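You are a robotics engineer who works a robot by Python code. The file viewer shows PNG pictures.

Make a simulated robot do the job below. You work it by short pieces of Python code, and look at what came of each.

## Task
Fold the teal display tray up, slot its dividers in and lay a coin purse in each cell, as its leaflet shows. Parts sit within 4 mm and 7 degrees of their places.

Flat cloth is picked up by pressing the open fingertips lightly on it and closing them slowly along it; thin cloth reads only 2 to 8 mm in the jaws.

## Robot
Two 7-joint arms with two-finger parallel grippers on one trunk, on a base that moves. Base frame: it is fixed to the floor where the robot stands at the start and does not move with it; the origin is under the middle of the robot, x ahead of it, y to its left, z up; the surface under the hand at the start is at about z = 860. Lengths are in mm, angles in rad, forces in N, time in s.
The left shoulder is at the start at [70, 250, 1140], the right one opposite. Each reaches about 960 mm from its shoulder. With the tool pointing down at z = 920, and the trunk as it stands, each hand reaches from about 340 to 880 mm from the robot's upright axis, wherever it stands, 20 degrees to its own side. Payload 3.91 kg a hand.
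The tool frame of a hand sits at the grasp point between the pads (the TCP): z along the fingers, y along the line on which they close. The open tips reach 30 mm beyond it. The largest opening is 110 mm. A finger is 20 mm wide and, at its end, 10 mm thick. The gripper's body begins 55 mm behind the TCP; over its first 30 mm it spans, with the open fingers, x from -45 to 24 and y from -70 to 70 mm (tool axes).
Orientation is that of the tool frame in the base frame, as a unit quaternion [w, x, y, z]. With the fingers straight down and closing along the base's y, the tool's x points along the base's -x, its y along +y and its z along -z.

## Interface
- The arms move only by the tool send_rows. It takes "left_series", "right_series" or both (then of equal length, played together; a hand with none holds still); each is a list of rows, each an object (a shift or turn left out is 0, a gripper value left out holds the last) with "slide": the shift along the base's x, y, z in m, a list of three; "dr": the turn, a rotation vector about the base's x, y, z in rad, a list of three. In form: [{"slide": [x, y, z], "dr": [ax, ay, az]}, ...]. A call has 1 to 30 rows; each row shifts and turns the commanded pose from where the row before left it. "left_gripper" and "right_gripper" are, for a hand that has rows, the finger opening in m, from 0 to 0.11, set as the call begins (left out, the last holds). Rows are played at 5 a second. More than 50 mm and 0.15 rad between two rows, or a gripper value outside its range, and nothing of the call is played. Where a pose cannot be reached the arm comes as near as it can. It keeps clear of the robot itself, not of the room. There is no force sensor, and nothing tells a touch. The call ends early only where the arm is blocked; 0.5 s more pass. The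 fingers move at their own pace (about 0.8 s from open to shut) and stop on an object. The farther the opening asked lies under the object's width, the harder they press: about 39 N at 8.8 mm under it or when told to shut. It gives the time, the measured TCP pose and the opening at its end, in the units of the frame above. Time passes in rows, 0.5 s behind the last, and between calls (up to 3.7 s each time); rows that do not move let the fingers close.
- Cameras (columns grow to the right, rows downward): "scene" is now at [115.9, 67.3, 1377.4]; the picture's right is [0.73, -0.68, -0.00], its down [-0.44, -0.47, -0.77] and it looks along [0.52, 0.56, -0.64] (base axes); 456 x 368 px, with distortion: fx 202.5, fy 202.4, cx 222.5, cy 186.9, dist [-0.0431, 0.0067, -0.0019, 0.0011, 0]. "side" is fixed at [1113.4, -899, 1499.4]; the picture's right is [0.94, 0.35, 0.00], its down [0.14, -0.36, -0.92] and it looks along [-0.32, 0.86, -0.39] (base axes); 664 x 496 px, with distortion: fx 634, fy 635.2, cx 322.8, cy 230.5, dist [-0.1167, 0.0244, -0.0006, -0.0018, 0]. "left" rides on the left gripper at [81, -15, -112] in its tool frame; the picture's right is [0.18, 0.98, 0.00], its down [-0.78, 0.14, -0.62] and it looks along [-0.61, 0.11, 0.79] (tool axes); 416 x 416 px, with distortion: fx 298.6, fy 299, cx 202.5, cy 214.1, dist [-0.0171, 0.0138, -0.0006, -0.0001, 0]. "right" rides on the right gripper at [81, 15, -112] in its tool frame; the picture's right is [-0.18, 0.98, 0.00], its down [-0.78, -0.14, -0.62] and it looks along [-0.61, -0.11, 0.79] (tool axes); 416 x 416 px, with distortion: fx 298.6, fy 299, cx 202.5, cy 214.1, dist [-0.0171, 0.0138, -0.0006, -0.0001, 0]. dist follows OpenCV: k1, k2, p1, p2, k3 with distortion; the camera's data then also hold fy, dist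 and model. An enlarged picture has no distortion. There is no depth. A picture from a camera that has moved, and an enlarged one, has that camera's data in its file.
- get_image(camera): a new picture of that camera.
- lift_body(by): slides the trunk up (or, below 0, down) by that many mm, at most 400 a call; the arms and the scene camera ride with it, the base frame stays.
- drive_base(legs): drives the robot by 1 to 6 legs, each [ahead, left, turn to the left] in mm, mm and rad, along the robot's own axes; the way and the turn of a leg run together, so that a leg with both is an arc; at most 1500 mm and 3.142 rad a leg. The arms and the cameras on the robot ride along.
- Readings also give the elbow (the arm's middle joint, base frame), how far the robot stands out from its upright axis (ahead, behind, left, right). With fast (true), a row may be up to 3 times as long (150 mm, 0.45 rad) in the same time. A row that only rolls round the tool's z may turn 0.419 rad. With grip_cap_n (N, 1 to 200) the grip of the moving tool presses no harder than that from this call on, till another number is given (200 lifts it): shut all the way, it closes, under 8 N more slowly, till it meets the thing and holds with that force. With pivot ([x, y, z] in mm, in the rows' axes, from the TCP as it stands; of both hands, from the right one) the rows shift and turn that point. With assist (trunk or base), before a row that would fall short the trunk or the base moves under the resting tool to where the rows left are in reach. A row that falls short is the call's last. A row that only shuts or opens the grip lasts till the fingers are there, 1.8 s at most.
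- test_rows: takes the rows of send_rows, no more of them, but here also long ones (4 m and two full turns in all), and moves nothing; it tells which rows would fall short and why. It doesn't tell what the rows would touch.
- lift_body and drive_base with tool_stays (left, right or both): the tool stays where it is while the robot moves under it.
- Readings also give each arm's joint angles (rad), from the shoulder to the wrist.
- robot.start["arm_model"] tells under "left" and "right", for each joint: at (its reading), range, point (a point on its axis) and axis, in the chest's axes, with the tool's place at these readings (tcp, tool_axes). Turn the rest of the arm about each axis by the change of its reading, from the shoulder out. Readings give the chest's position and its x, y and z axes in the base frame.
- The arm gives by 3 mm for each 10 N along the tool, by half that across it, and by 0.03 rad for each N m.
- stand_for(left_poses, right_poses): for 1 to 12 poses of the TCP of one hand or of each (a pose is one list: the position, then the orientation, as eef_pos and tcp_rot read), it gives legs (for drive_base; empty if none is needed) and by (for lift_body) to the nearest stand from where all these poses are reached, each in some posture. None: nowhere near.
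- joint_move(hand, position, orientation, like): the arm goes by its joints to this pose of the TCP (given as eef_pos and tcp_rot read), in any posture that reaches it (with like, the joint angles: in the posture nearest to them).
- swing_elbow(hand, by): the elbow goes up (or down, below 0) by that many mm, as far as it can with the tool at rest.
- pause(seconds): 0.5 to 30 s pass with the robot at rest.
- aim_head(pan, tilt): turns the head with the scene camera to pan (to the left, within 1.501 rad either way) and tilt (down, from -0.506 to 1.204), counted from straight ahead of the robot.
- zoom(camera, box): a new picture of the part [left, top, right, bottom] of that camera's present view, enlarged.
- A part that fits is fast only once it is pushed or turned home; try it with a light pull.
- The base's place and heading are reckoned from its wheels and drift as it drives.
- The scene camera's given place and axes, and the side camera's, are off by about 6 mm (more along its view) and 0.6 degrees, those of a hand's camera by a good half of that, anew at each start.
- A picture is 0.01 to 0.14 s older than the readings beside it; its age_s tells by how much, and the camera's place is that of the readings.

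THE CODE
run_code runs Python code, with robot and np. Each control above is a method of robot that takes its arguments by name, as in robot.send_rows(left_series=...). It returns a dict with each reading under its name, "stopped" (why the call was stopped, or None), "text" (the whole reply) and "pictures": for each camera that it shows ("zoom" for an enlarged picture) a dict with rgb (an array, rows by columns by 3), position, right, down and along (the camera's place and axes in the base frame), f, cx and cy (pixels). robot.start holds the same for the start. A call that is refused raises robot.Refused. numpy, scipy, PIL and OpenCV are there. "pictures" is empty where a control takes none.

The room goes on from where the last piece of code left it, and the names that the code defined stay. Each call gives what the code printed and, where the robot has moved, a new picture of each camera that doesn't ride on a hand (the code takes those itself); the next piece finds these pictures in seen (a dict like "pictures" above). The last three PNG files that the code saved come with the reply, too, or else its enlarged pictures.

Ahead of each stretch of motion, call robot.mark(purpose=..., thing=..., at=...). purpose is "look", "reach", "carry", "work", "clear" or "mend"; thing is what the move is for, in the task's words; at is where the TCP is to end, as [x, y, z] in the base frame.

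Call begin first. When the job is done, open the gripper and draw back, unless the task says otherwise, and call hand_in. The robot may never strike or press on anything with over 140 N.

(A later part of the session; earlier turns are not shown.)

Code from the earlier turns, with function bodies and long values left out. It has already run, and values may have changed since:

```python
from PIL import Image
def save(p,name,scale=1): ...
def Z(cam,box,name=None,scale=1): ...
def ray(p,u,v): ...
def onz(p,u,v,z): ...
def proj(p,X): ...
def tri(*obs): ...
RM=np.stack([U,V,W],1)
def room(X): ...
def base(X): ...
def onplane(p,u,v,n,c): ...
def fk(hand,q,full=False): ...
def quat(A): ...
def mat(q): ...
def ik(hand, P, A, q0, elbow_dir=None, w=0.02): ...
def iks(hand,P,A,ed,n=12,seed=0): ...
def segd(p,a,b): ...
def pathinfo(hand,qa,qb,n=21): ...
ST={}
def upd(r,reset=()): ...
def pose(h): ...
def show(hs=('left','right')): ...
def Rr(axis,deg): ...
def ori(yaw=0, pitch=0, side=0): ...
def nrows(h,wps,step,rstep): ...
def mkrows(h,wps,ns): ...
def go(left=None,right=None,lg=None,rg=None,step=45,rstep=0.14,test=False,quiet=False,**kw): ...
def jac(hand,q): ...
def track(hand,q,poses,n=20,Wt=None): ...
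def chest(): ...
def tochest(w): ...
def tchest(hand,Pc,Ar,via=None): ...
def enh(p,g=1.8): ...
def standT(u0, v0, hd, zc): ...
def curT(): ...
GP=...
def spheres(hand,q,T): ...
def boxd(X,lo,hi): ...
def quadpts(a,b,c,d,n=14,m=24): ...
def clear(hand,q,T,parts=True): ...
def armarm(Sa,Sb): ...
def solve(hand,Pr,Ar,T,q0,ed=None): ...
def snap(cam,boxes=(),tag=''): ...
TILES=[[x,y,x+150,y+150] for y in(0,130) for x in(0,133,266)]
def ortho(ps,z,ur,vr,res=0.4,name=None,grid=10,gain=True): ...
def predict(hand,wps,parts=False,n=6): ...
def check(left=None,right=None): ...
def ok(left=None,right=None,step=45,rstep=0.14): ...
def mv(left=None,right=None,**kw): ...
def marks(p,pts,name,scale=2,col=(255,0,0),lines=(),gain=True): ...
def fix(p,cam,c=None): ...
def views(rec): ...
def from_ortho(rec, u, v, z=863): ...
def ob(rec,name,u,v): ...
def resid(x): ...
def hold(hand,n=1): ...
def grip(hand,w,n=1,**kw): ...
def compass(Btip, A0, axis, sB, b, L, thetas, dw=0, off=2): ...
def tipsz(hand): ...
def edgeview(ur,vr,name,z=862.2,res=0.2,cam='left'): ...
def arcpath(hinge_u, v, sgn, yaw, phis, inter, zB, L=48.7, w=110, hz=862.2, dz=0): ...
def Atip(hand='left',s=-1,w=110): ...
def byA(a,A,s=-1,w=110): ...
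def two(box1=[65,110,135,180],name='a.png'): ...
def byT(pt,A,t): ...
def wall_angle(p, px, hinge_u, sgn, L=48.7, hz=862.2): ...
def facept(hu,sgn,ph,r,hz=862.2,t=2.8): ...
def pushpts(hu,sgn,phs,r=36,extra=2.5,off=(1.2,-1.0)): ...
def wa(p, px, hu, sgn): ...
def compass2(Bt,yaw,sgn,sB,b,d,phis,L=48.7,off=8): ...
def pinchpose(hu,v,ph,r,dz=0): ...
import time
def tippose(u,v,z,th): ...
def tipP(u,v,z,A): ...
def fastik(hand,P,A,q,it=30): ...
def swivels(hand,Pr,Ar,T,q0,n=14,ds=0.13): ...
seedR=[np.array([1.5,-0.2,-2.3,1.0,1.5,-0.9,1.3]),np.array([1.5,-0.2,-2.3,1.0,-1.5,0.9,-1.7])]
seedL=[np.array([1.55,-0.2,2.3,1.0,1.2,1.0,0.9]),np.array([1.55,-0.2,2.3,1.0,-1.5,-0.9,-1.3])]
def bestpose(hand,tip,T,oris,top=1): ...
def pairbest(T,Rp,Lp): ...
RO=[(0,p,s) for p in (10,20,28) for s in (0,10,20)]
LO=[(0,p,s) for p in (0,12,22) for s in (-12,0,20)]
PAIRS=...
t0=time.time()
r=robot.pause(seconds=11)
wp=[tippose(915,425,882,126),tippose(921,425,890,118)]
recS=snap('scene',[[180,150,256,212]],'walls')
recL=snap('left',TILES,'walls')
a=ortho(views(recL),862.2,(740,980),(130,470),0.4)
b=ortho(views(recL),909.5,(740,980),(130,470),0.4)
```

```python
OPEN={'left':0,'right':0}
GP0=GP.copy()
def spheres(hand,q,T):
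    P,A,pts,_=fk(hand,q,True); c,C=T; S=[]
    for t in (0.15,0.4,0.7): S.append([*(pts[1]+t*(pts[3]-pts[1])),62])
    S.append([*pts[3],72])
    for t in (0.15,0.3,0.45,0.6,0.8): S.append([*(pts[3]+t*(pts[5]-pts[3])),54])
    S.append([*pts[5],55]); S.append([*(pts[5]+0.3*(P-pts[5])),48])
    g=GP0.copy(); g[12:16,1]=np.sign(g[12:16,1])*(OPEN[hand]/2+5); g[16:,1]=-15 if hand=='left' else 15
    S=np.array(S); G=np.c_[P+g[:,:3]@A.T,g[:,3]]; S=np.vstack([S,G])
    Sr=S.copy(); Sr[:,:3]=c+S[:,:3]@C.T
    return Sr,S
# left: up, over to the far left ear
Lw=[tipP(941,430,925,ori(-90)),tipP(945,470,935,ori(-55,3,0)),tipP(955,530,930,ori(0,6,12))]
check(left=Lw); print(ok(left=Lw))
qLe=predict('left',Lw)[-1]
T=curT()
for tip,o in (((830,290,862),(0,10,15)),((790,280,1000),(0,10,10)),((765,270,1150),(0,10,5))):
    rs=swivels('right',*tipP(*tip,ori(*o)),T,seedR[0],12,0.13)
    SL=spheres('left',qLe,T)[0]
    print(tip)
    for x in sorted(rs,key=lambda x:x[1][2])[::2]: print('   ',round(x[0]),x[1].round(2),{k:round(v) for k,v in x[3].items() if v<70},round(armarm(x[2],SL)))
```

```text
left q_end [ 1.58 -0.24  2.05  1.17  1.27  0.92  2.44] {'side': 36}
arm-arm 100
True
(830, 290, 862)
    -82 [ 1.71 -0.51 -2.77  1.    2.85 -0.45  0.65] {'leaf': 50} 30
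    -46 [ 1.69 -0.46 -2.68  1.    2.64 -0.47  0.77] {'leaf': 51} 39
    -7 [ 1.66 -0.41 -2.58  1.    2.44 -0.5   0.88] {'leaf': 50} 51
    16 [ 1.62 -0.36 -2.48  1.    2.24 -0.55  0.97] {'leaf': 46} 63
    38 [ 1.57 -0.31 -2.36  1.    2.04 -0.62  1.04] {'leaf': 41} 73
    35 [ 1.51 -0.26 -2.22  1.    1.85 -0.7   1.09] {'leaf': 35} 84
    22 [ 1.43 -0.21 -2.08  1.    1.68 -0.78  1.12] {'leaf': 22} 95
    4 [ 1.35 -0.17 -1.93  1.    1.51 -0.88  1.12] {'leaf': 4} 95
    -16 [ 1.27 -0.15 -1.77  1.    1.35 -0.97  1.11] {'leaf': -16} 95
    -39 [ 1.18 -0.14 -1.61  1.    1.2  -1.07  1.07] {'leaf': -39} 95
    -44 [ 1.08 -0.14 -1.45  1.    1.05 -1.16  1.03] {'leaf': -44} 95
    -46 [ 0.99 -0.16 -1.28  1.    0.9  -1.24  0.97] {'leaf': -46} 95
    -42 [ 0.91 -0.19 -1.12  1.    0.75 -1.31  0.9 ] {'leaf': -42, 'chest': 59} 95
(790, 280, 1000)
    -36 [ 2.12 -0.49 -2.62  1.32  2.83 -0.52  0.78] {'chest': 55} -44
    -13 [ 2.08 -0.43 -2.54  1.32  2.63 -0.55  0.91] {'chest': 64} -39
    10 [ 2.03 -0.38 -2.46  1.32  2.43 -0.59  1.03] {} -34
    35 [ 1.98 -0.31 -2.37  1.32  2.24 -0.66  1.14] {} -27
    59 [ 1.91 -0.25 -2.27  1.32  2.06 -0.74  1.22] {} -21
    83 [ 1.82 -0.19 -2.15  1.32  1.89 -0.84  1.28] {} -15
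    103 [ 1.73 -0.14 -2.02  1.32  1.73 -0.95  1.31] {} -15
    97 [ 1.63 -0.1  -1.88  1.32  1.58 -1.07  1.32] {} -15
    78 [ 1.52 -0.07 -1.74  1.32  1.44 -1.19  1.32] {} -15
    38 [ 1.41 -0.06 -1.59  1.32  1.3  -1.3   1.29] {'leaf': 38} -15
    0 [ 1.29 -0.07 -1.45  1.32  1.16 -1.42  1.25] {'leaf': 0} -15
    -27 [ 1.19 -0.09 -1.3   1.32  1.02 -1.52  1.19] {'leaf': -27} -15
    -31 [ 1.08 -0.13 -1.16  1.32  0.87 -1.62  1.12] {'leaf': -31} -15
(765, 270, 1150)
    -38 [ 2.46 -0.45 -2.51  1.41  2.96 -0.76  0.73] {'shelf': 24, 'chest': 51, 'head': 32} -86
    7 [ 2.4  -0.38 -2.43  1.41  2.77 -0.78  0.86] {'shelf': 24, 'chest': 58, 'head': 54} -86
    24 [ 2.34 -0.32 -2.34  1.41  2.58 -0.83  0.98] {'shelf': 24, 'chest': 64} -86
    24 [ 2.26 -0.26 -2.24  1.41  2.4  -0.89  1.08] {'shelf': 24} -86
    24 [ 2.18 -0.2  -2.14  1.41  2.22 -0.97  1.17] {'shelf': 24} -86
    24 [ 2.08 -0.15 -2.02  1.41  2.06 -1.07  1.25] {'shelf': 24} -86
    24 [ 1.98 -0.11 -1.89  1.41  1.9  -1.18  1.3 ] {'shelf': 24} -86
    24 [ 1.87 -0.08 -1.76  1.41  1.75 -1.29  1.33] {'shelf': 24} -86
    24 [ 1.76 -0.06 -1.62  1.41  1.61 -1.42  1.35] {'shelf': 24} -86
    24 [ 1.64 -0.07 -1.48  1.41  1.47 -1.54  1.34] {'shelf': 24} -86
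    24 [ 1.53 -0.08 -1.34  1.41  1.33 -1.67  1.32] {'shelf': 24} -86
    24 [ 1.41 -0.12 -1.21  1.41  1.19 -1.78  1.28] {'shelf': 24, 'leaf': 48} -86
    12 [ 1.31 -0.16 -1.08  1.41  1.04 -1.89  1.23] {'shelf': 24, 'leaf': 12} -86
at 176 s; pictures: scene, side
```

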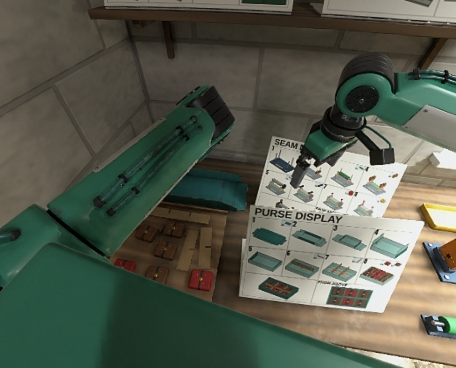

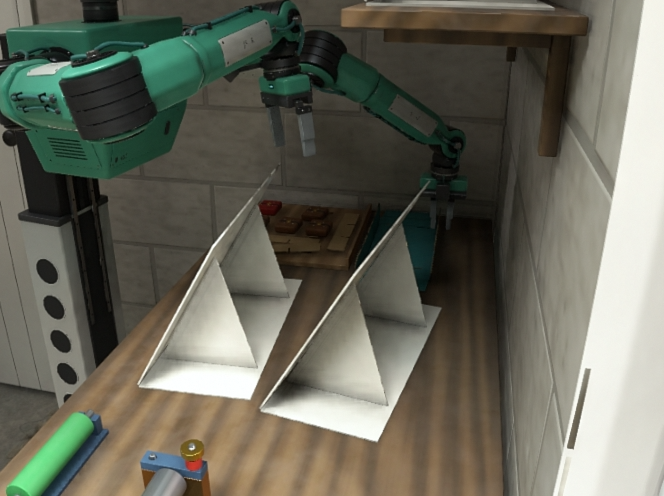

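```python
def listsw(hand,tip,o,seed,T=None,other=None,n=16,k=2):
    T=T or curT(); rs=swivels(hand,*tipP(*tip,ori(*o)),T,seed,n,0.15); print(hand,tip,o)
    for x in sorted(rs,key=lambda x:x[1][2])[::k]:
        print('   ',round(x[0]),x[1].round(2),'elbow',x[2][3,:3].round(),{k:round(v) for k,v in x[3].items() if v<70},'' if other is None else round(armarm(x[2],other)))
listsw('left',(955,530,930),(0,6,12),qLe)
listsw('left',(955,530,930),(0,6,12),np.array([1.6,0.3,-2.4,1.1,-1,-0.9,1.0]))
listsw('left',(853,470,862),(0,0,0),qLe)
```

```text
left (955, 530, 930) (0, 6, 12)
    36 [ 0.82 -0.    0.51  1.17  2.59  1.73  2.74] elbow [ 596.  368. 1042.] {'side': 36} 
    36 [ 0.88 -0.09  0.69  1.17  2.41  1.66  2.64] elbow [ 605.  333. 1060.] {'side': 36} 
    36 [ 0.96 -0.17  0.87  1.17  2.24  1.57  2.56] elbow [ 615.  303. 1084.] {'side': 36} 
    36 [ 1.05 -0.23  1.06  1.17  2.08  1.47  2.5 ] elbow [ 625.  279. 1115.] {'side': 36, 'leaf': 58} 
    36 [ 1.16 -0.28  1.26  1.17  1.92  1.37  2.45] elbow [ 636.  262. 1149.] {'side': 36, 'leaf': 43} 
    36 [ 1.26 -0.3   1.46  1.17  1.76  1.26  2.42] elbow [ 646.  253. 1185.] {'side': 36, 'leaf': 49} 
    36 [ 1.37 -0.3   1.66  1.17  1.6   1.14  2.4 ] elbow [ 655.  251. 1223.] {'side': 36} 
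    36 [ 1.48 -0.28  1.86  1.17  1.44  1.03  2.41] elbow [ 664.  257. 1260.] {'side': 36} 
    36 [ 1.58 -0.24  2.05  1.17  1.27  0.92  2.44] elbow [ 670.  270. 1295.] {'side': 36} 
    36 [ 1.67 -0.19  2.22  1.17  1.08  0.83  2.49] elbow [ 676.  288. 1326.] {'side': 36} 
    36 [ 1.74 -0.13  2.38  1.17  0.88  0.74  2.57] elbow [ 679.  311. 1352.] {'side': 36, 'shelf': 56} 
    15 [ 1.79 -0.06  2.53  1.17  0.66  0.68  2.68] elbow [ 681.  336. 1372.] {'side': 36, 'shelf': 45} 
    -37 [1.83 0.01 2.66 1.17 0.44 0.63 2.8 ] elbow [ 681.  361. 1387.] {'side': 36, 'shelf': 38} 
    -85 [1.86 0.08 2.78 1.17 0.21 0.6  2.93] elbow [ 681.  387. 1398.] {'side': 36, 'shelf': 31} 
    -131 [ 1.89  0.15  2.89  1.17 -0.02  0.6   3.07] elbow [ 679.  413. 1405.] {'side': 36, 'shelf': 28} 
    -177 [ 1.9   0.22  3.01  1.17 -0.24  0.61  3.21] elbow [ 676.  440. 1408.] {'side': 36, 'shelf': 27} 
    -225 [ 1.91  0.3   3.13  1.17 -0.47  0.63  3.34] elbow [ 672.  468. 1408.] {'side': 36, 'shelf': 29} 
left (955, 530, 930) (0, 6, 12)
    -268 [ 1.9   0.25 -3.24  1.17  2.82 -0.61  0.11] elbow [ 675.  449. 1409.] {'side': 36, 'shelf': 27} 
    -219 [ 1.91  0.33 -3.11  1.17  2.6  -0.65  0.24] elbow [ 671.  477. 1407.] {'side': 36, 'shelf': 30} 
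    -164 [ 1.9   0.41 -2.98  1.17  2.38 -0.7   0.36] elbow [ 666.  507. 1400.] {'side': 36, 'shelf': 36} 
    -103 [ 1.87  0.5  -2.82  1.17  2.17 -0.78  0.45] elbow [ 659.  537. 1389.] {'side': 9, 'shelf': 45} 
    -33 [ 1.83  0.58 -2.65  1.17  1.98 -0.87  0.52] elbow [ 651.  566. 1371.] {'side': -20, 'shelf': 59} 
    -45 [ 1.76  0.66 -2.46  1.17  1.8  -0.97  0.56] elbow [ 642.  591. 1348.] {'side': -45} 
    -66 [ 1.68  0.73 -2.25  1.17  1.65 -1.07  0.58] elbow [ 632.  612. 1321.] {'side': -66} 
    -80 [ 1.57  0.78 -2.03  1.17  1.51 -1.16  0.58] elbow [ 623.  626. 1292.] {'side': -80} 
    -89 [ 1.45  0.81 -1.81  1.17  1.38 -1.26  0.57] elbow [ 615.  635. 1263.] {'side': -89} 
    -93 [ 1.33  0.82 -1.58  1.17  1.25 -1.35  0.54] elbow [ 607.  639. 1233.] {'side': -93} 
    -92 [ 1.21  0.81 -1.36  1.17  1.13 -1.43  0.51] elbow [ 600.  638. 1202.] {'side': -92} 
    -86 [ 1.09  0.78 -1.14  1.17  1.   -1.51  0.46] elbow [ 593.  632. 1172.] {'side': -86} 
    -74 [ 0.98  0.74 -0.92  1.17  0.86 -1.59  0.41] elbow [ 587.  620. 1141.] {'side': -74} 
    -56 [ 0.89  0.67 -0.71  1.17  0.71 -1.66  0.33] elbow [ 582.  602. 1112.] {'side': -56} 
    -32 [ 0.82  0.59 -0.51  1.17  0.55 -1.73  0.25] elbow [ 579.  578. 1084.] {'side': -32} 
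    -3 [ 0.78  0.5  -0.32  1.17  0.37 -1.78  0.15] elbow [ 577.  549. 1061.] {'side': -3} 
    31 [ 0.75  0.4  -0.14  1.17  0.19 -1.81  0.03] elbow [ 577.  515. 1043.] {'side': 31} 
left (853, 470, 862) (0, 0, 0)
    41 [ 0.68 -0.22  0.72  1.44  2.55  1.83  2.6 ] elbow [ 538.  292. 1004.] {'chest': 41} 
    38 [ 0.77 -0.31  0.89  1.44  2.38  1.75  2.49] elbow [ 552.  259. 1032.] {'leaf': 38, 'chest': 41} 
    12 [ 0.88 -0.37  1.08  1.44  2.23  1.65  2.4 ] elbow [ 569.  233. 1065.] {'leaf': 13, 'chest': 48} 
    -7 [ 1.   -0.42  1.27  1.44  2.09  1.54  2.33] elbow [ 586.  214. 1102.] {'leaf': -4, 'chest': 61} 
    -16 [ 1.12 -0.44  1.47  1.44  1.96  1.43  2.28] elbow [ 602.  204. 1142.] {'leaf': -13} 
    -16 [ 1.25 -0.44  1.67  1.44  1.83  1.31  2.23] elbow [ 619.  201. 1183.] {'leaf': 5} 
    -7 [ 1.38 -0.42  1.87  1.44  1.7   1.18  2.21] elbow [ 634.  207. 1225.] {'leaf': 43} 
    12 [ 1.5  -0.37  2.06  1.44  1.57  1.05  2.2 ] elbow [ 648.  222. 1265.] {} 
    39 [ 1.61 -0.31  2.25  1.44  1.42  0.92  2.21] elbow [ 661.  244. 1304.] {} 
    59 [ 1.7  -0.22  2.42  1.44  1.26  0.79  2.25] elbow [ 670.  273. 1337.] {} 
    -2 [ 1.77 -0.13  2.57  1.44  1.07  0.68  2.32] elbow [ 676.  306. 1363.] {'shelf': 56} 
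    -54 [ 1.82 -0.04  2.7   1.44  0.87  0.59  2.43] elbow [ 680.  340. 1382.] {'shelf': 49} 
    -98 [1.86 0.04 2.81 1.44 0.65 0.52 2.56] elbow [ 680.  371. 1395.] {'shelf': 48} 
    -136 [1.88 0.12 2.91 1.44 0.42 0.48 2.71] elbow [ 680.  400. 1402.] {'shelf': 48} 
    -170 [1.89 0.19 2.99 1.44 0.2  0.46 2.87] elbow [ 678.  426. 1406.] {'shelf': 49} 
    -202 [ 1.9   0.26  3.07  1.44 -0.03  0.45  3.04] elbow [ 675.  451. 1407.] {'shelf': 51} 
    -235 [ 1.9   0.32  3.15  1.44 -0.25  0.46  3.2 ] elbow [ 672.  477. 1405.] {'side': 69, 'shelf': 54}
at 176 s; pictures: none, as the robot has not moved
```

```python
OPEN['left']=26
Lw=[tipP(941,430,922,ori(-90)),tipP(948,470,930,ori(-52,0,3)),tipP(960,525,922,ori(-15,0,10)),tipP(962,543,895,ori(0,0,12)),tipP(962,545,872,ori(0,0,12))]
check(left=Lw)
robot.mark(purpose='reach',thing='far left ear of the teal tray',at=list(base(Lw[-1][0])))
mv(left=Lw)
p=robot.get_image(camera='left')['pictures']['left']; save(enh(p),'l.png',2)
zd=Z('side',[340,150,470,290],'d.png',1.2)
```

```text
left q_end [ 1.44 -0.13  2.    0.91  1.19  1.02  2.6 ] {'side': 22}
arm-arm 100
left tcp [961.6 540.6 901.7] err [-0.4  1.8  0.4] rot [0.1 0.1 0. ] open 25.5 elbow [ 674.  312. 1246.] q [ 1.45 -0.14  1.99  0.93  1.21  1.02  2.59]
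t 179.7 chest [ 192.  164. 1297.] stopped None
at 180 s; pictures: scene, side, l.png, d.png
```

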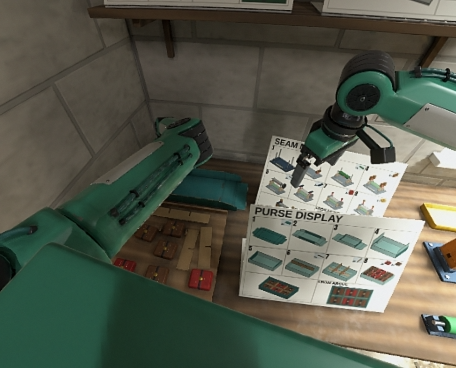

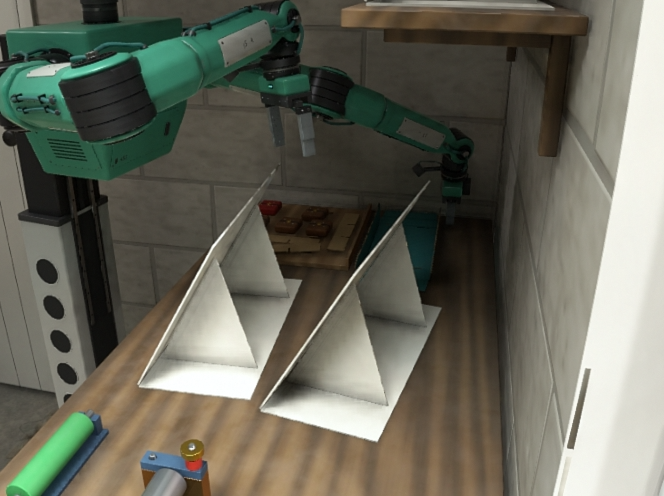

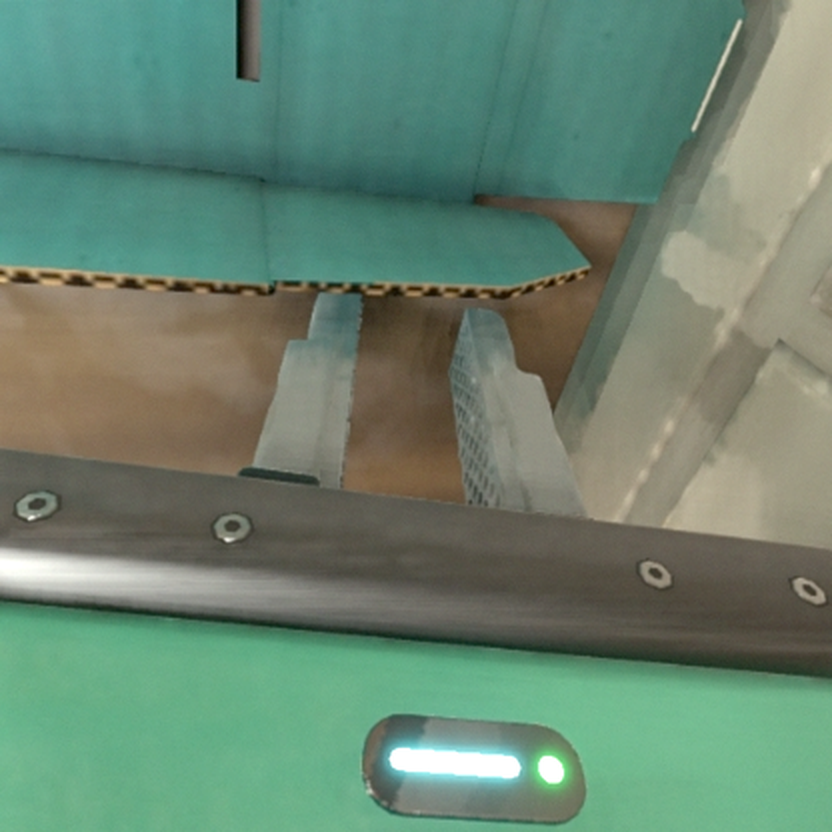

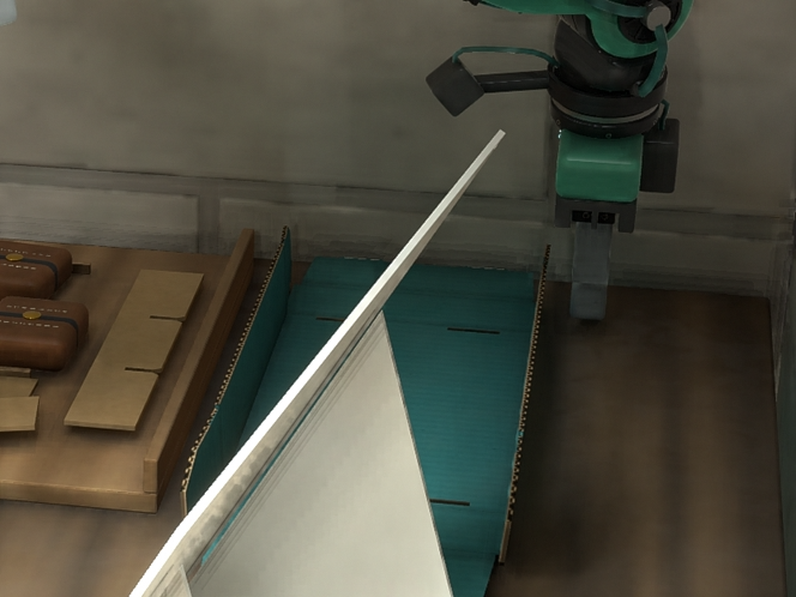

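```python
recL=snap('left',TILES,'leftend')
a=ortho(views(recL),862.2,(850,990),(440,630),0.25); b=ortho(views(recL),909.5,(850,990),(440,630),0.25)
Image.fromarray(np.hstack([a,b])).save('b.png')
T=curT(); qL=np.array(ST['left_joint angles']); qR=np.array(ST['right_joint angles']); SL=spheres('left',qL,T)[0]
def jpath(hand,qa,qb,other,n=16,pr=False):
    res={}; aa=1e9; T=curT()
    for t in np.linspace(0,1,n):
        q=qa+t*(qb-qa); d,S=clear(hand,q,T,True); a_=armarm(S,other); aa=min(aa,a_)
        for k,v in d.items(): res[k]=min(res.get(k,1e9),v)
        if pr: print('    ',(T[0]+T[1]@fk(hand,q)[0]).round(),{k:round(v) for k,v in d.items() if v<60},round(a_))
    return {k:round(v) for k,v in res.items() if v<70},round(aa)
OPEN['right']=110
for tip,o in (((795,215,990),(0,10,10)),((810,240,960),(0,10,15)),((790,190,1010),(0,10,5))):
    rs=swivels('right',*tipP(*tip,ori(*o)),T,seedR[0],12,0.13); print(tip,o)
    for x in sorted(rs,key=lambda x:x[1][2]):
        if -2.45<x[1][2]<-1.9: print('   ',x[1].round(2),jpath('right',qR,x[1],SL))
```

```text
(795, 215, 990) (0, 10, 10)
    [ 1.99 -0.2  -2.41  1.44  2.2  -0.6   1.1 ] ({'shelf': 69, 'leaf': 21}, 19)
    [ 1.96 -0.16 -2.36  1.44  2.11 -0.64  1.15] ({'shelf': 68, 'leaf': 22}, 24)
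    [ 1.93 -0.13 -2.31  1.44  2.02 -0.68  1.19] ({'shelf': 66, 'leaf': 24}, 29)
    [ 1.89 -0.1  -2.25  1.44  1.94 -0.73  1.22] ({'shelf': 64, 'leaf': 25}, 31)
    [ 1.84 -0.06 -2.19  1.44  1.86 -0.79  1.25] ({'shelf': 62, 'leaf': 27}, 32)
    [ 1.8  -0.03 -2.12  1.44  1.78 -0.84  1.27] ({'shelf': 60, 'leaf': 29}, 32)
    [ 1.75 -0.01 -2.06  1.44  1.71 -0.9   1.28] ({'shelf': 58, 'leaf': 30}, 32)
    [ 1.7   0.02 -1.99  1.44  1.64 -0.96  1.29] ({'shelf': 56, 'leaf': 32}, 32)
    [ 1.65  0.04 -1.91  1.44  1.57 -1.03  1.29] ({'shelf': 55, 'leaf': 33}, 32)
(810, 240, 960) (0, 10, 15)
    [ 1.89 -0.21 -2.41  1.34  2.22 -0.54  1.05] ({'shelf': 65, 'leaf': 16, 'table': 37}, 28)
    [ 1.86 -0.18 -2.36  1.34  2.13 -0.57  1.1 ] ({'shelf': 64, 'leaf': 18, 'table': 37}, 33)
    [ 1.83 -0.15 -2.3   1.34  2.03 -0.62  1.14] ({'shelf': 62, 'leaf': 21, 'table': 37}, 37)
    [ 1.79 -0.12 -2.24  1.34  1.95 -0.66  1.17] ({'shelf': 60, 'leaf': 23, 'table': 37}, 40)
    [ 1.75 -0.09 -2.18  1.34  1.86 -0.71  1.2 ] ({'shelf': 58, 'leaf': 25, 'table': 37}, 43)
    [ 1.71 -0.06 -2.12  1.34  1.78 -0.77  1.22] ({'shelf': 57, 'leaf': 28, 'table': 37}, 45)
    [ 1.66 -0.03 -2.05  1.34  1.7  -0.82  1.24] ({'shelf': 55, 'leaf': 30, 'table': 37}, 45)
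    [ 1.61 -0.01 -1.98  1.34  1.63 -0.88  1.24] ({'shelf': 53, 'leaf': 33, 'table': 37}, 46)
    [ 1.56  0.01 -1.9   1.34  1.56 -0.94  1.25] ({'shelf': 51, 'leaf': 35, 'table': 37}, 46)
(790, 190, 1010) (0, 10, 5)
    [ 2.06 -0.19 -2.43  1.48  2.21 -0.66  1.1 ] ({'leaf': 20}, 17)
    [ 2.03 -0.15 -2.37  1.48  2.12 -0.7   1.15] ({'shelf': 70, 'leaf': 25}, 23)
    [ 1.99 -0.12 -2.32  1.48  2.03 -0.75  1.19] ({'shelf': 67, 'leaf': 29}, 29)
    [ 1.95 -0.08 -2.26  1.48  1.95 -0.8   1.22] ({'shelf': 65, 'leaf': 30}, 31)
    [ 1.91 -0.05 -2.2   1.48  1.87 -0.86  1.25] ({'shelf': 63, 'leaf': 32}, 32)
    [ 1.86 -0.02 -2.14  1.48  1.8  -0.92  1.27] ({'shelf': 61, 'leaf': 33}, 32)
    [ 1.81  0.01 -2.07  1.48  1.73 -0.98  1.29] ({'shelf': 59, 'leaf': 34}, 32)
    [ 1.76  0.04 -2.    1.48  1.66 -1.04  1.29] ({'shelf': 57, 'leaf': 35}, 32)
    [ 1.7   0.06 -1.93  1.48  1.59 -1.1   1.3 ] ({'shelf': 55, 'leaf': 36}, 32)
at 180 s; pictures: b.png
```

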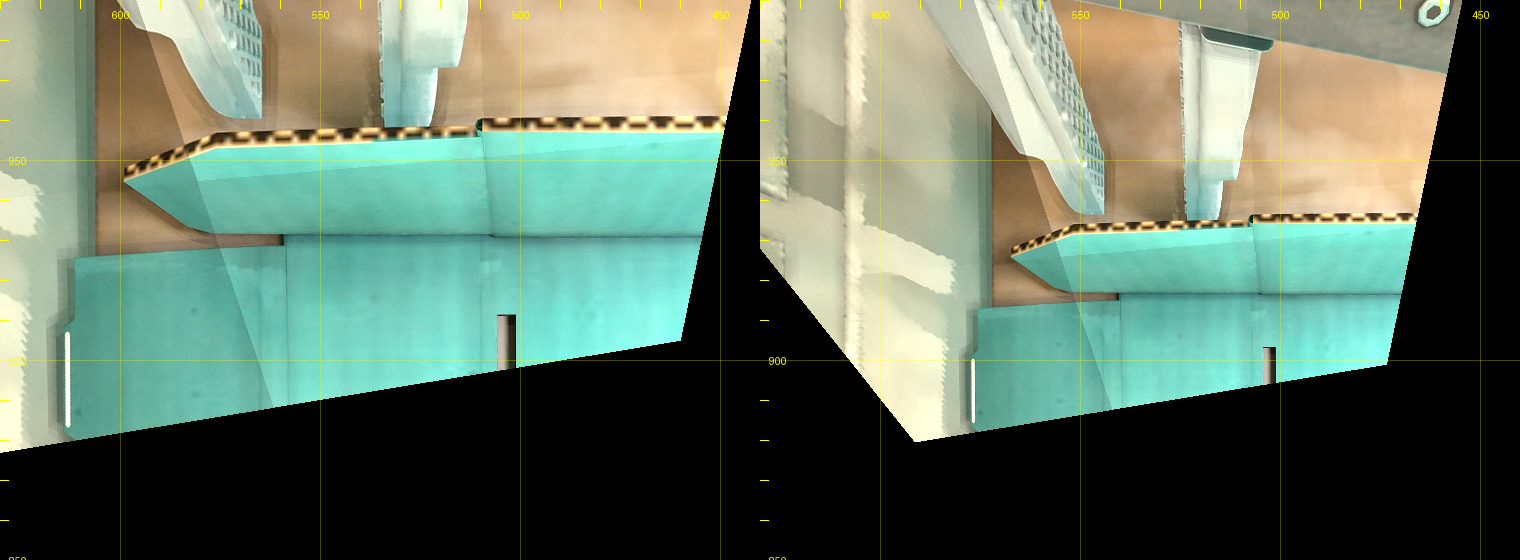

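```python
def simrows(hand,wps,q0=None,other=None,pr=True,n=4):
    q=np.array(ST[hand+'_joint angles']) if q0 is None else q0; c,C=chest(); T=curT()
    ps=[(C.T@(base(w[0])-c),C.T@(RM@w[1])) for w in wps]; Q=track(hand,q,ps,n)
    for q in Q:
        d,S=clear(hand,q,T,False)
        if pr: print('    ',(T[0]+T[1]@fk(hand,q)[0]).round(),q.round(2),'el',S[3,:3].round(),{k:round(v) for k,v in d.items() if v<60},'' if other is None else round(armarm(S,other)))
    return Q[-1]
OPEN['right']=0
Rw=[tipP(765,90,1110,ori(20,8,0)),tipP(795,185,1010,ori(0,10,8)),tipP(820,260,935,ori(0,10,15)),tipP(830,285,880,ori(0,10,15))]
simrows('right',Rw,other=SL,n=3)
P,A=pose('right')
rs=swivels('right',room(P),RM.T@A,T,qR,12,0.13)
for x in sorted(rs,key=lambda x:x[1][2])[:13:2]:
    q=simrows('right',Rw,x[1],pr=False); print(x[1].round(2),x[2][3,:3].round(),'->',q.round(2),{k:round(v) for k,v in clear('right',q,T,False)[0].items() if v<70})
```

```text
[ 705.   37. 1194.] [ 1.67  0.48 -1.45  1.9   1.57 -1.66  0.67] el [ 558. -310. 1333.] {} 119
     [ 733.   64. 1167.] [ 1.63  0.4  -1.49  1.79  1.51 -1.62  0.78] el [ 576. -281. 1320.] {'shelf': 47} 100
     [ 761.   90. 1140.] [ 1.59  0.31 -1.52  1.68  1.47 -1.58  0.87] el [ 591. -251. 1306.] {'shelf': 39} 89
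     [ 771.  120. 1106.] [ 1.53  0.26 -1.53  1.62  1.41 -1.51  1.  ] el [ 599. -230. 1283.] {} 68
     [ 780.  151. 1073.] [ 1.48  0.2  -1.55  1.56  1.36 -1.44  1.12] el [ 605. -208. 1259.] {'leaf': 45} 58
     [ 790.  181. 1039.] [ 1.42  0.14 -1.56  1.49  1.3  -1.36  1.24] el [ 608. -184. 1235.] {'leaf': 40} 48
     [ 798.  205. 1014.] [ 1.37  0.09 -1.56  1.41  1.28 -1.3   1.22] el [ 609. -164. 1217.] {'leaf': 23} 43
     [806. 229. 989.] [ 1.33  0.04 -1.57  1.33  1.26 -1.24  1.19] el [ 608. -143. 1200.] {'leaf': 6} 43
     [815. 252. 964.] [ 1.28 -0.02 -1.57  1.23  1.25 -1.17  1.16] el [ 606. -120. 1183.] {'leaf': -9} 50
     [818. 261. 945.] [ 1.26 -0.05 -1.58  1.18  1.24 -1.14  1.14] el [ 604. -107. 1174.] {'leaf': -16} 58
     [821. 269. 927.] [ 1.24 -0.08 -1.6   1.12  1.23 -1.12  1.12] el [ 601.  -94. 1165.] {'leaf': -23} 64
     [825. 277. 909.] [ 1.21 -0.12 -1.61  1.05  1.22 -1.09  1.09] el [ 598.  -79. 1157.] {'leaf': -33} 67
[ 2.46  0.33 -2.32  1.97  2.17 -0.96  0.3 ] [ 456. -244. 1586.] -> [ 1.67 -0.35 -2.47  1.05  2.26 -0.56  0.97] {'leaf': 58}
[ 2.36  0.41 -2.19  1.97  2.05 -1.08  0.38] [ 472. -275. 1553.] -> [ 1.61 -0.28 -2.33  1.05  2.03 -0.63  1.06] {'leaf': 53}
[ 2.24  0.47 -2.05  1.97  1.95 -1.2   0.45] [ 488. -300. 1516.] -> [ 1.54 -0.23 -2.19  1.05  1.83 -0.72  1.11] {'leaf': 43}
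[ 2.12  0.52 -1.9   1.97  1.86 -1.32  0.49] [ 503. -318. 1475.] -> [ 1.46 -0.18 -2.04  1.05  1.66 -0.82  1.14] {'leaf': 31}
[ 1.98  0.55 -1.74  1.97  1.78 -1.44  0.52] [ 517. -330. 1433.] -> [ 1.38 -0.15 -1.9   1.05  1.5  -0.91  1.14] {'leaf': 13}
[ 1.84  0.56 -1.58  1.97  1.7  -1.57  0.54] [ 529. -335. 1389.] -> [ 1.3  -0.12 -1.75  1.05  1.36 -1.    1.12] {'leaf': -8}
[ 1.7   0.55 -1.42  1.97  1.63 -1.7   0.56] [ 540. -333. 1345.] -> [ 1.21 -0.12 -1.6   1.05  1.22 -1.09  1.09] {'leaf': -33}
at 180 s; pictures: none, as the robot has not moved
```

```python
robot.mark(purpose='reach',thing='floor of the teal tray, to hold it',at=list(base(tipP(830,285,862,ori(0,10,15))[0])))
r=robot.swing_elbow(hand='right',by=200); upd(r); show(('right',))
check(right=Rw[:2])
mv(right=Rw[:2],rg=0,grip_cap_n=200)
q=simrows('right',Rw[2:],other=SL,n=2)
```

```text
right tcp [ 680.8   13.3 1221.2] err [0.8 3.3 0.2] rot [-0.1 -0.1 -0.3] open 110.0 elbow [ 470. -281. 1549.] q [ 2.34  0.43 -2.17  1.99  2.03 -1.09  0.41]
t 181.3 chest [ 192.  165. 1300.] stopped None
right q_end [ 1.96 -0.07 -2.3   1.49  2.   -0.72  1.18] {'shelf': 39, 'leaf': 39}
arm-arm 50
right tcp [ 791.8  182.1 1038.1] err [ 2.   1.2 -1.2] rot [-0.   0.2  0. ] open 0.3 elbow [ 600. -113. 1430.] q [ 1.93 -0.04 -2.25  1.5   1.92 -0.77  1.22]
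t 184.1 chest [ 192.  165. 1302.] stopped None
     [ 801.  217. 1002.] [ 1.82 -0.1  -2.24  1.37  1.91 -0.72  1.2 ] el [ 614.  -91. 1386.] {'leaf': 51} 41
     [815. 252. 964.] [ 1.7  -0.16 -2.23  1.23  1.92 -0.68  1.15] el [ 620.  -66. 1340.] {'leaf': 53} 50
     [820. 265. 936.] [ 1.63 -0.21 -2.24  1.14  1.91 -0.68  1.13] el [ 621.  -50. 1314.] {'leaf': 58} 60
     [825. 277. 909.] [ 1.56 -0.25 -2.25  1.04  1.91 -0.68  1.09] el [ 618.  -33. 1286.] {'leaf': 48} 65
at 184 s; pictures: scene, side
```

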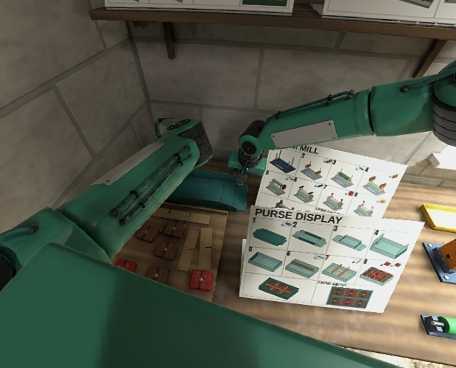

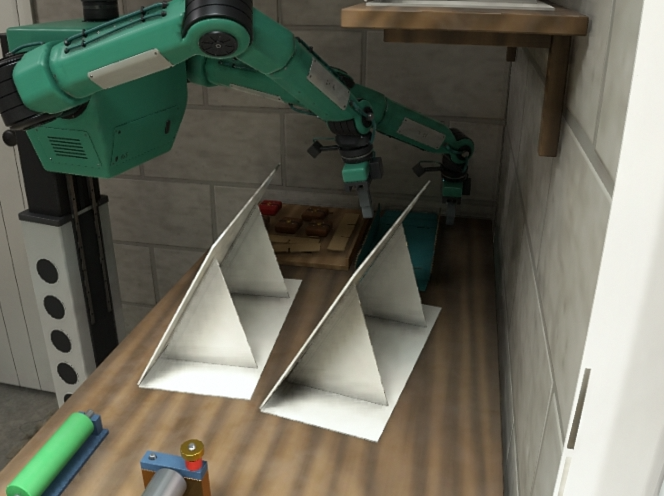

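```python
OPEN['left']=0
AH=ori(0,10,15)
Rw2=[tipP(820,260,935,AH),tipP(830,288,875,AH),tipP(830,288,861.5,AH)+(7,)]
mv(right=Rw2,left=[tipP(957,545,871,ori(0,0,12))],lg=0)
def earpt(hu,hv,su,sv,e,s=38):
    # su: +1 far wall, -1 near wall; sv: +1 left end, -1 right end
    f=np.radians(e); rho=1.4+10*abs(np.cos(f))+11*abs(np.sin(f))
    return hu+su*(-s*np.sin(f)+rho*np.cos(f)), hv+sv*(s*np.cos(f)+rho*np.sin(f))
es=[10,30,50,70,90,110,130,148,160]
Lw=[tipP(*earpt(932.5,507,1,1,e),871,ori(0,0,12*max(0,1-e/130))) for e in es]+[tipP(911.5,474,870,ori(0,0,0))]
check(left=Lw)
robot.mark(purpose='work',thing='far left ear of the teal tray',at=list(base(Lw[-1][0])))
mv(left=Lw)
p=robot.get_image(camera='left')['pictures']['left']; save(enh(p),'l.png',2)
zd=Z('side',[340,150,470,290],'d.png',1.2)
```

```text
left tcp [955.9 540.7 901.5] err [-1.1  1.9  1.2] rot [-0.   0.2  0. ] open 0.0 elbow [ 672.  311. 1241.] q [ 1.44 -0.14  2.    0.95  1.22  1.01  2.58]
right tcp [825.9 282.1 893.7] err [1.1 1.7 3.7] rot [0.5 0.  0.1] open 0.3 elbow [ 614.  -48. 1249.] q [ 1.44 -0.2  -2.09  1.01  1.69 -0.77  1.12]
t 186.6 chest [ 190.  165. 1305.] stopped None
left q_end [ 1.54 -0.24  2.16  1.18  1.35  1.01  2.39] {'side': 14}
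arm-arm 67
left tcp [912.1 474.2 900.4] err [0.6 0.2 0.4] rot [ 0.1 -0.1  0.2] open 0.0 elbow [ 666.  268. 1284.] q [ 1.57 -0.25  2.17  1.22  1.35  1.01  2.37]
t 189.7 chest [ 191.  164. 1298.] stopped None
at 190 s; pictures: scene, side, l.png, d.png
```

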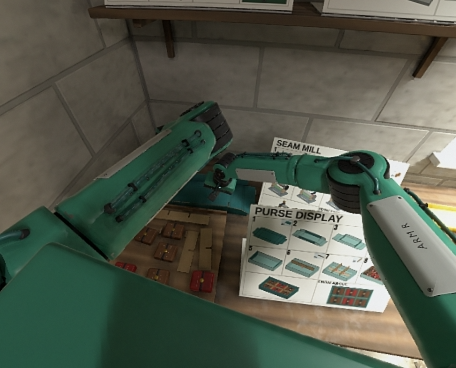

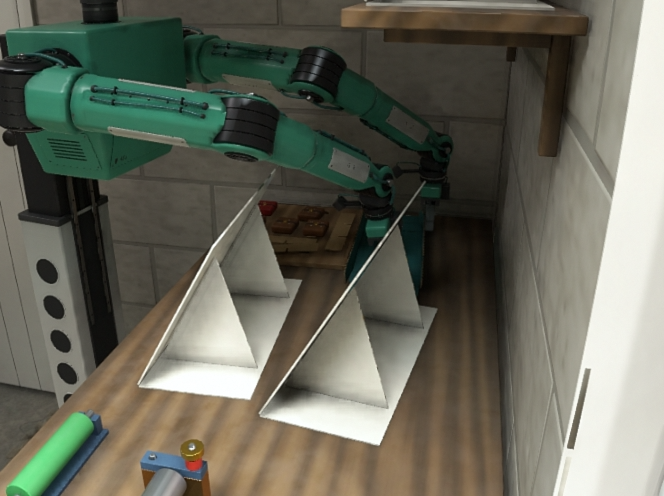

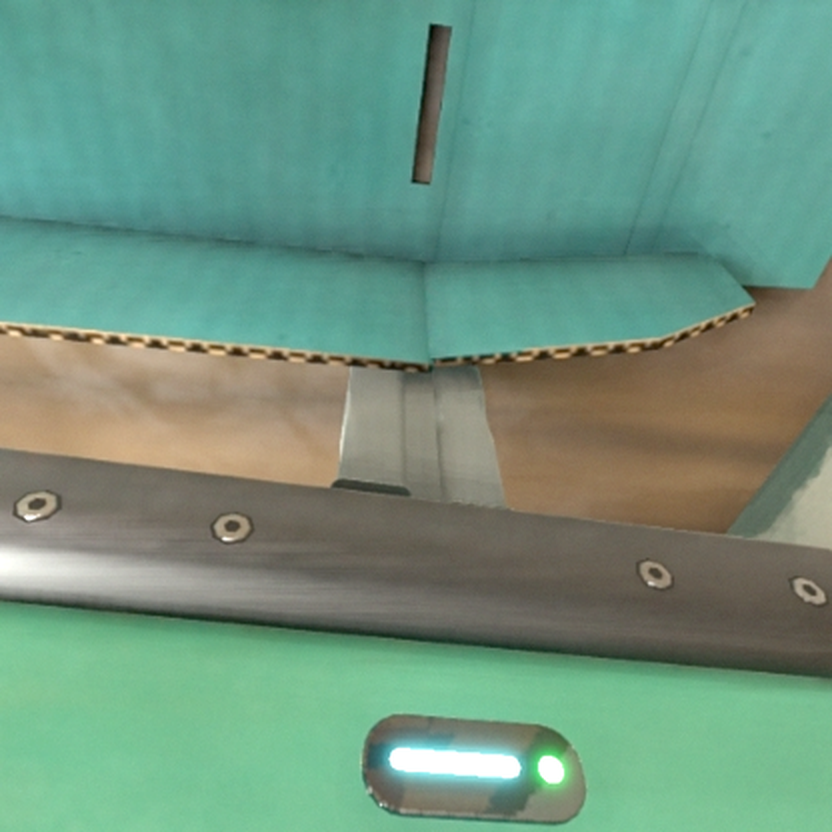

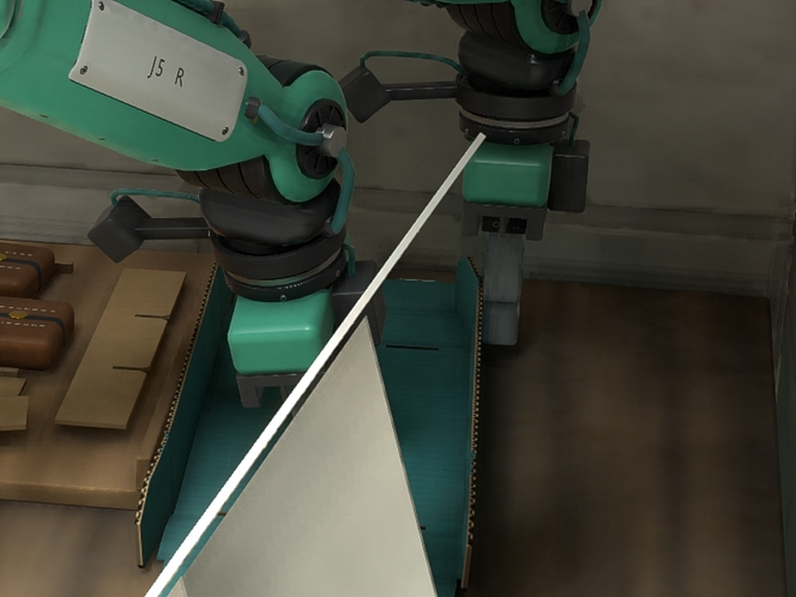

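```python
show()
recR=snap('right',TILES,'slid'); save(enh(recR['full']),'r.png',2)
recS=snap('scene',[[150,190,250,290],[190,150,290,250]],'slid')
ortho(views(recS),888,(480,980),(60,520),0.5,'a.png')
zd=Z('side',[240,230,460,460],'d.png',1.3)
print(tipsz('right'))
```

```text
left tcp [912.1 474.2 900.4] err [0.6 0.2 0.4] rot [ 0.1 -0.1  0.2] open 0.0 elbow [ 666.  268. 1284.] q [ 1.57 -0.25  2.17  1.22  1.35  1.01  2.37]
right tcp [828.1 281.1 893.5] err [3.3 0.7 3.5] rot [-0.3  0.1  0.2] open 0.3 elbow [ 611.  -49. 1246.] q [ 1.46 -0.2  -2.09  1.02  1.69 -0.79  1.13]
t 189.7 chest [ 191.  164. 1298.] stopped None
[array([833.24, 288.4 , 864.87]), array([833.24, 288.69, 864.95])]
at 190 s; pictures: r.png, a.png, d.png
```

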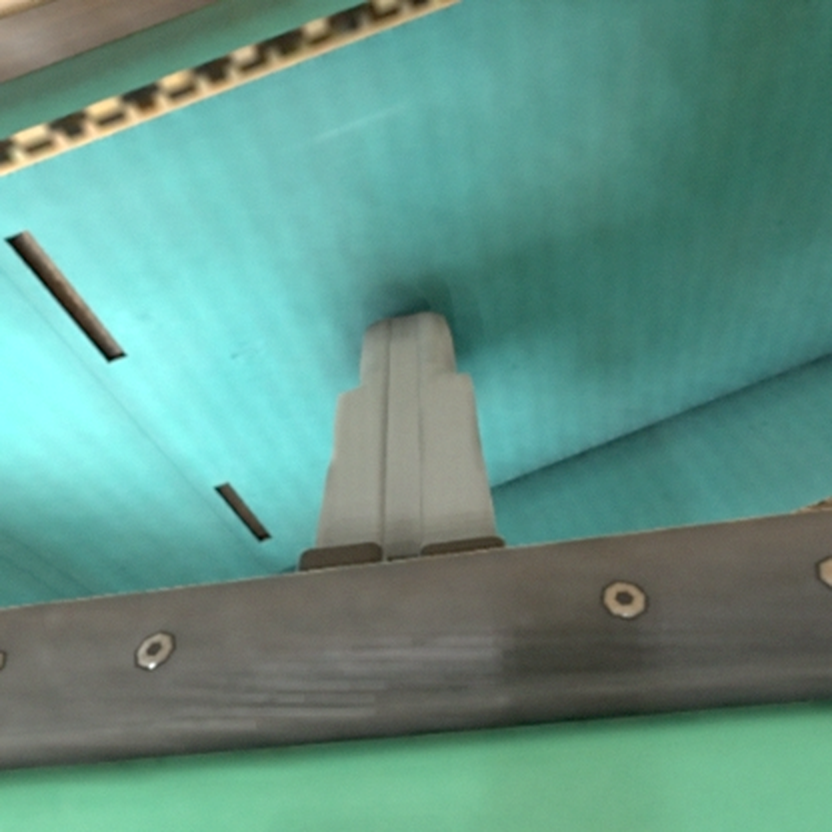

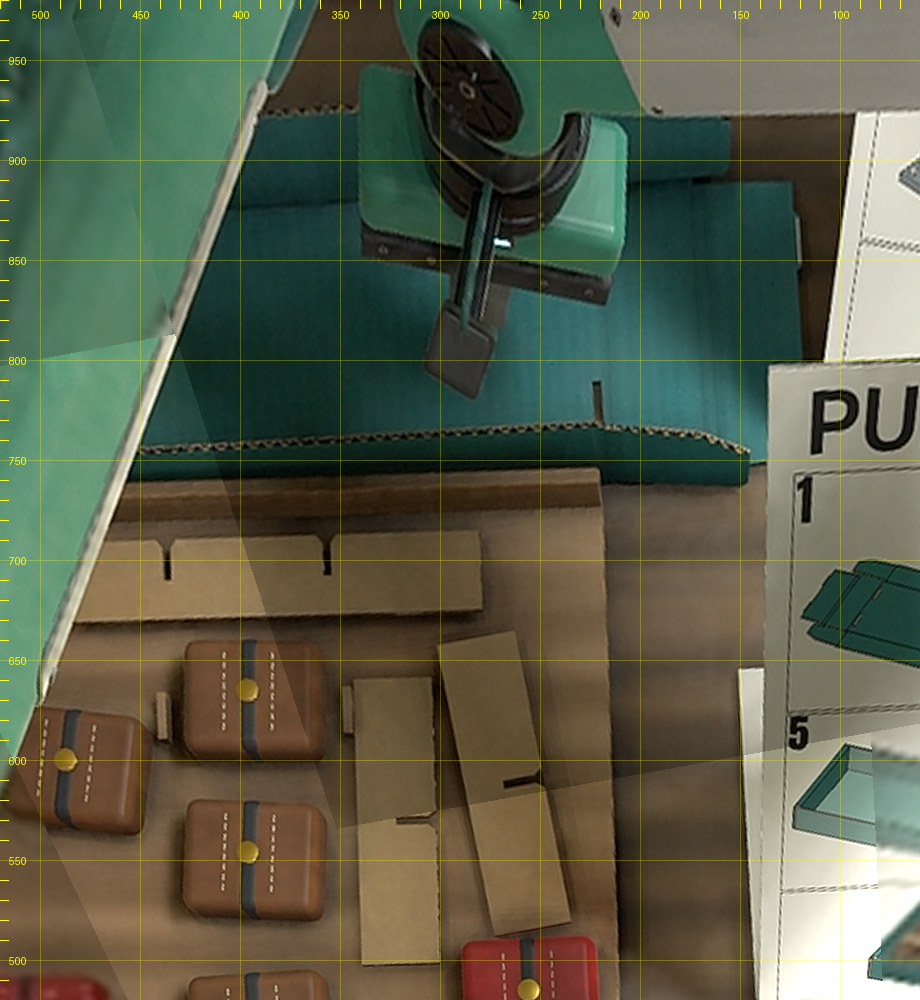

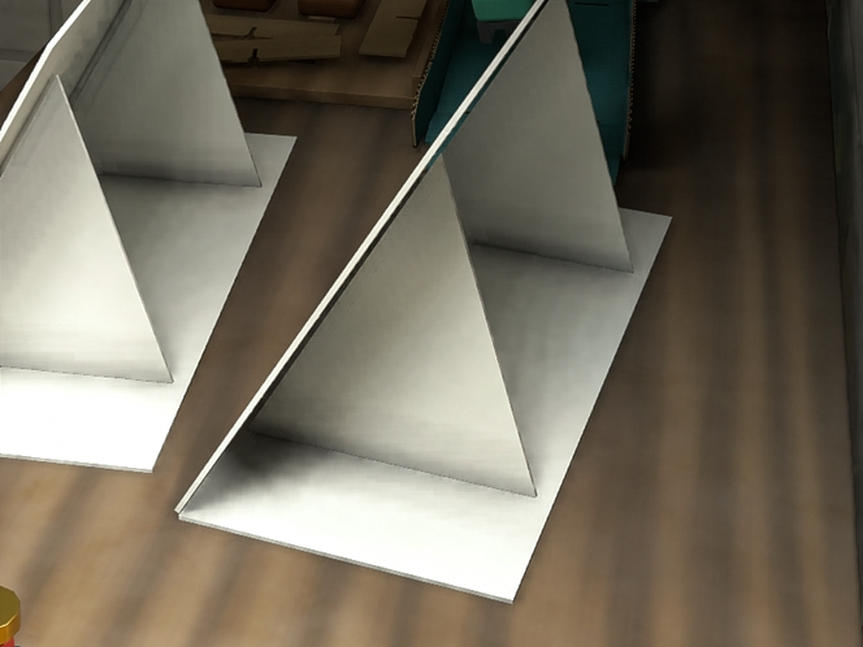

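```python
za=Z('right',[165,125,245,205]); 
P,A=pose('right')
pts=[P+A@np.array([x,y,30.]) for x in(-10,10) for y in(-10,0,10)]
print([room(x).round(1) for x in pts])
pts2=[np.r_[x[:2],862.2] for x in pts]
im=marks(fix(za,'right'),pts[3:],None,2); im2=marks(fix(za,'right'),pts2[3:],None,2,col=(255,255,0))
Image.fromarray(np.hstack([np.array(im),np.array(im2)])).save('a.png')
ortho(views(recR),862.2,(740,960),(190,400),0.25,'b.png')
```

```text
[array([843.1, 278.5, 864. ]), array([843.1, 288.1, 866.6]), array([843.1, 297.8, 869.1]), array([823.4, 279.3, 860.7]), array([823.4, 289. , 863.2]), array([823.4, 298.6, 865.8])]
at 190 s; pictures: a.png, b.png
```

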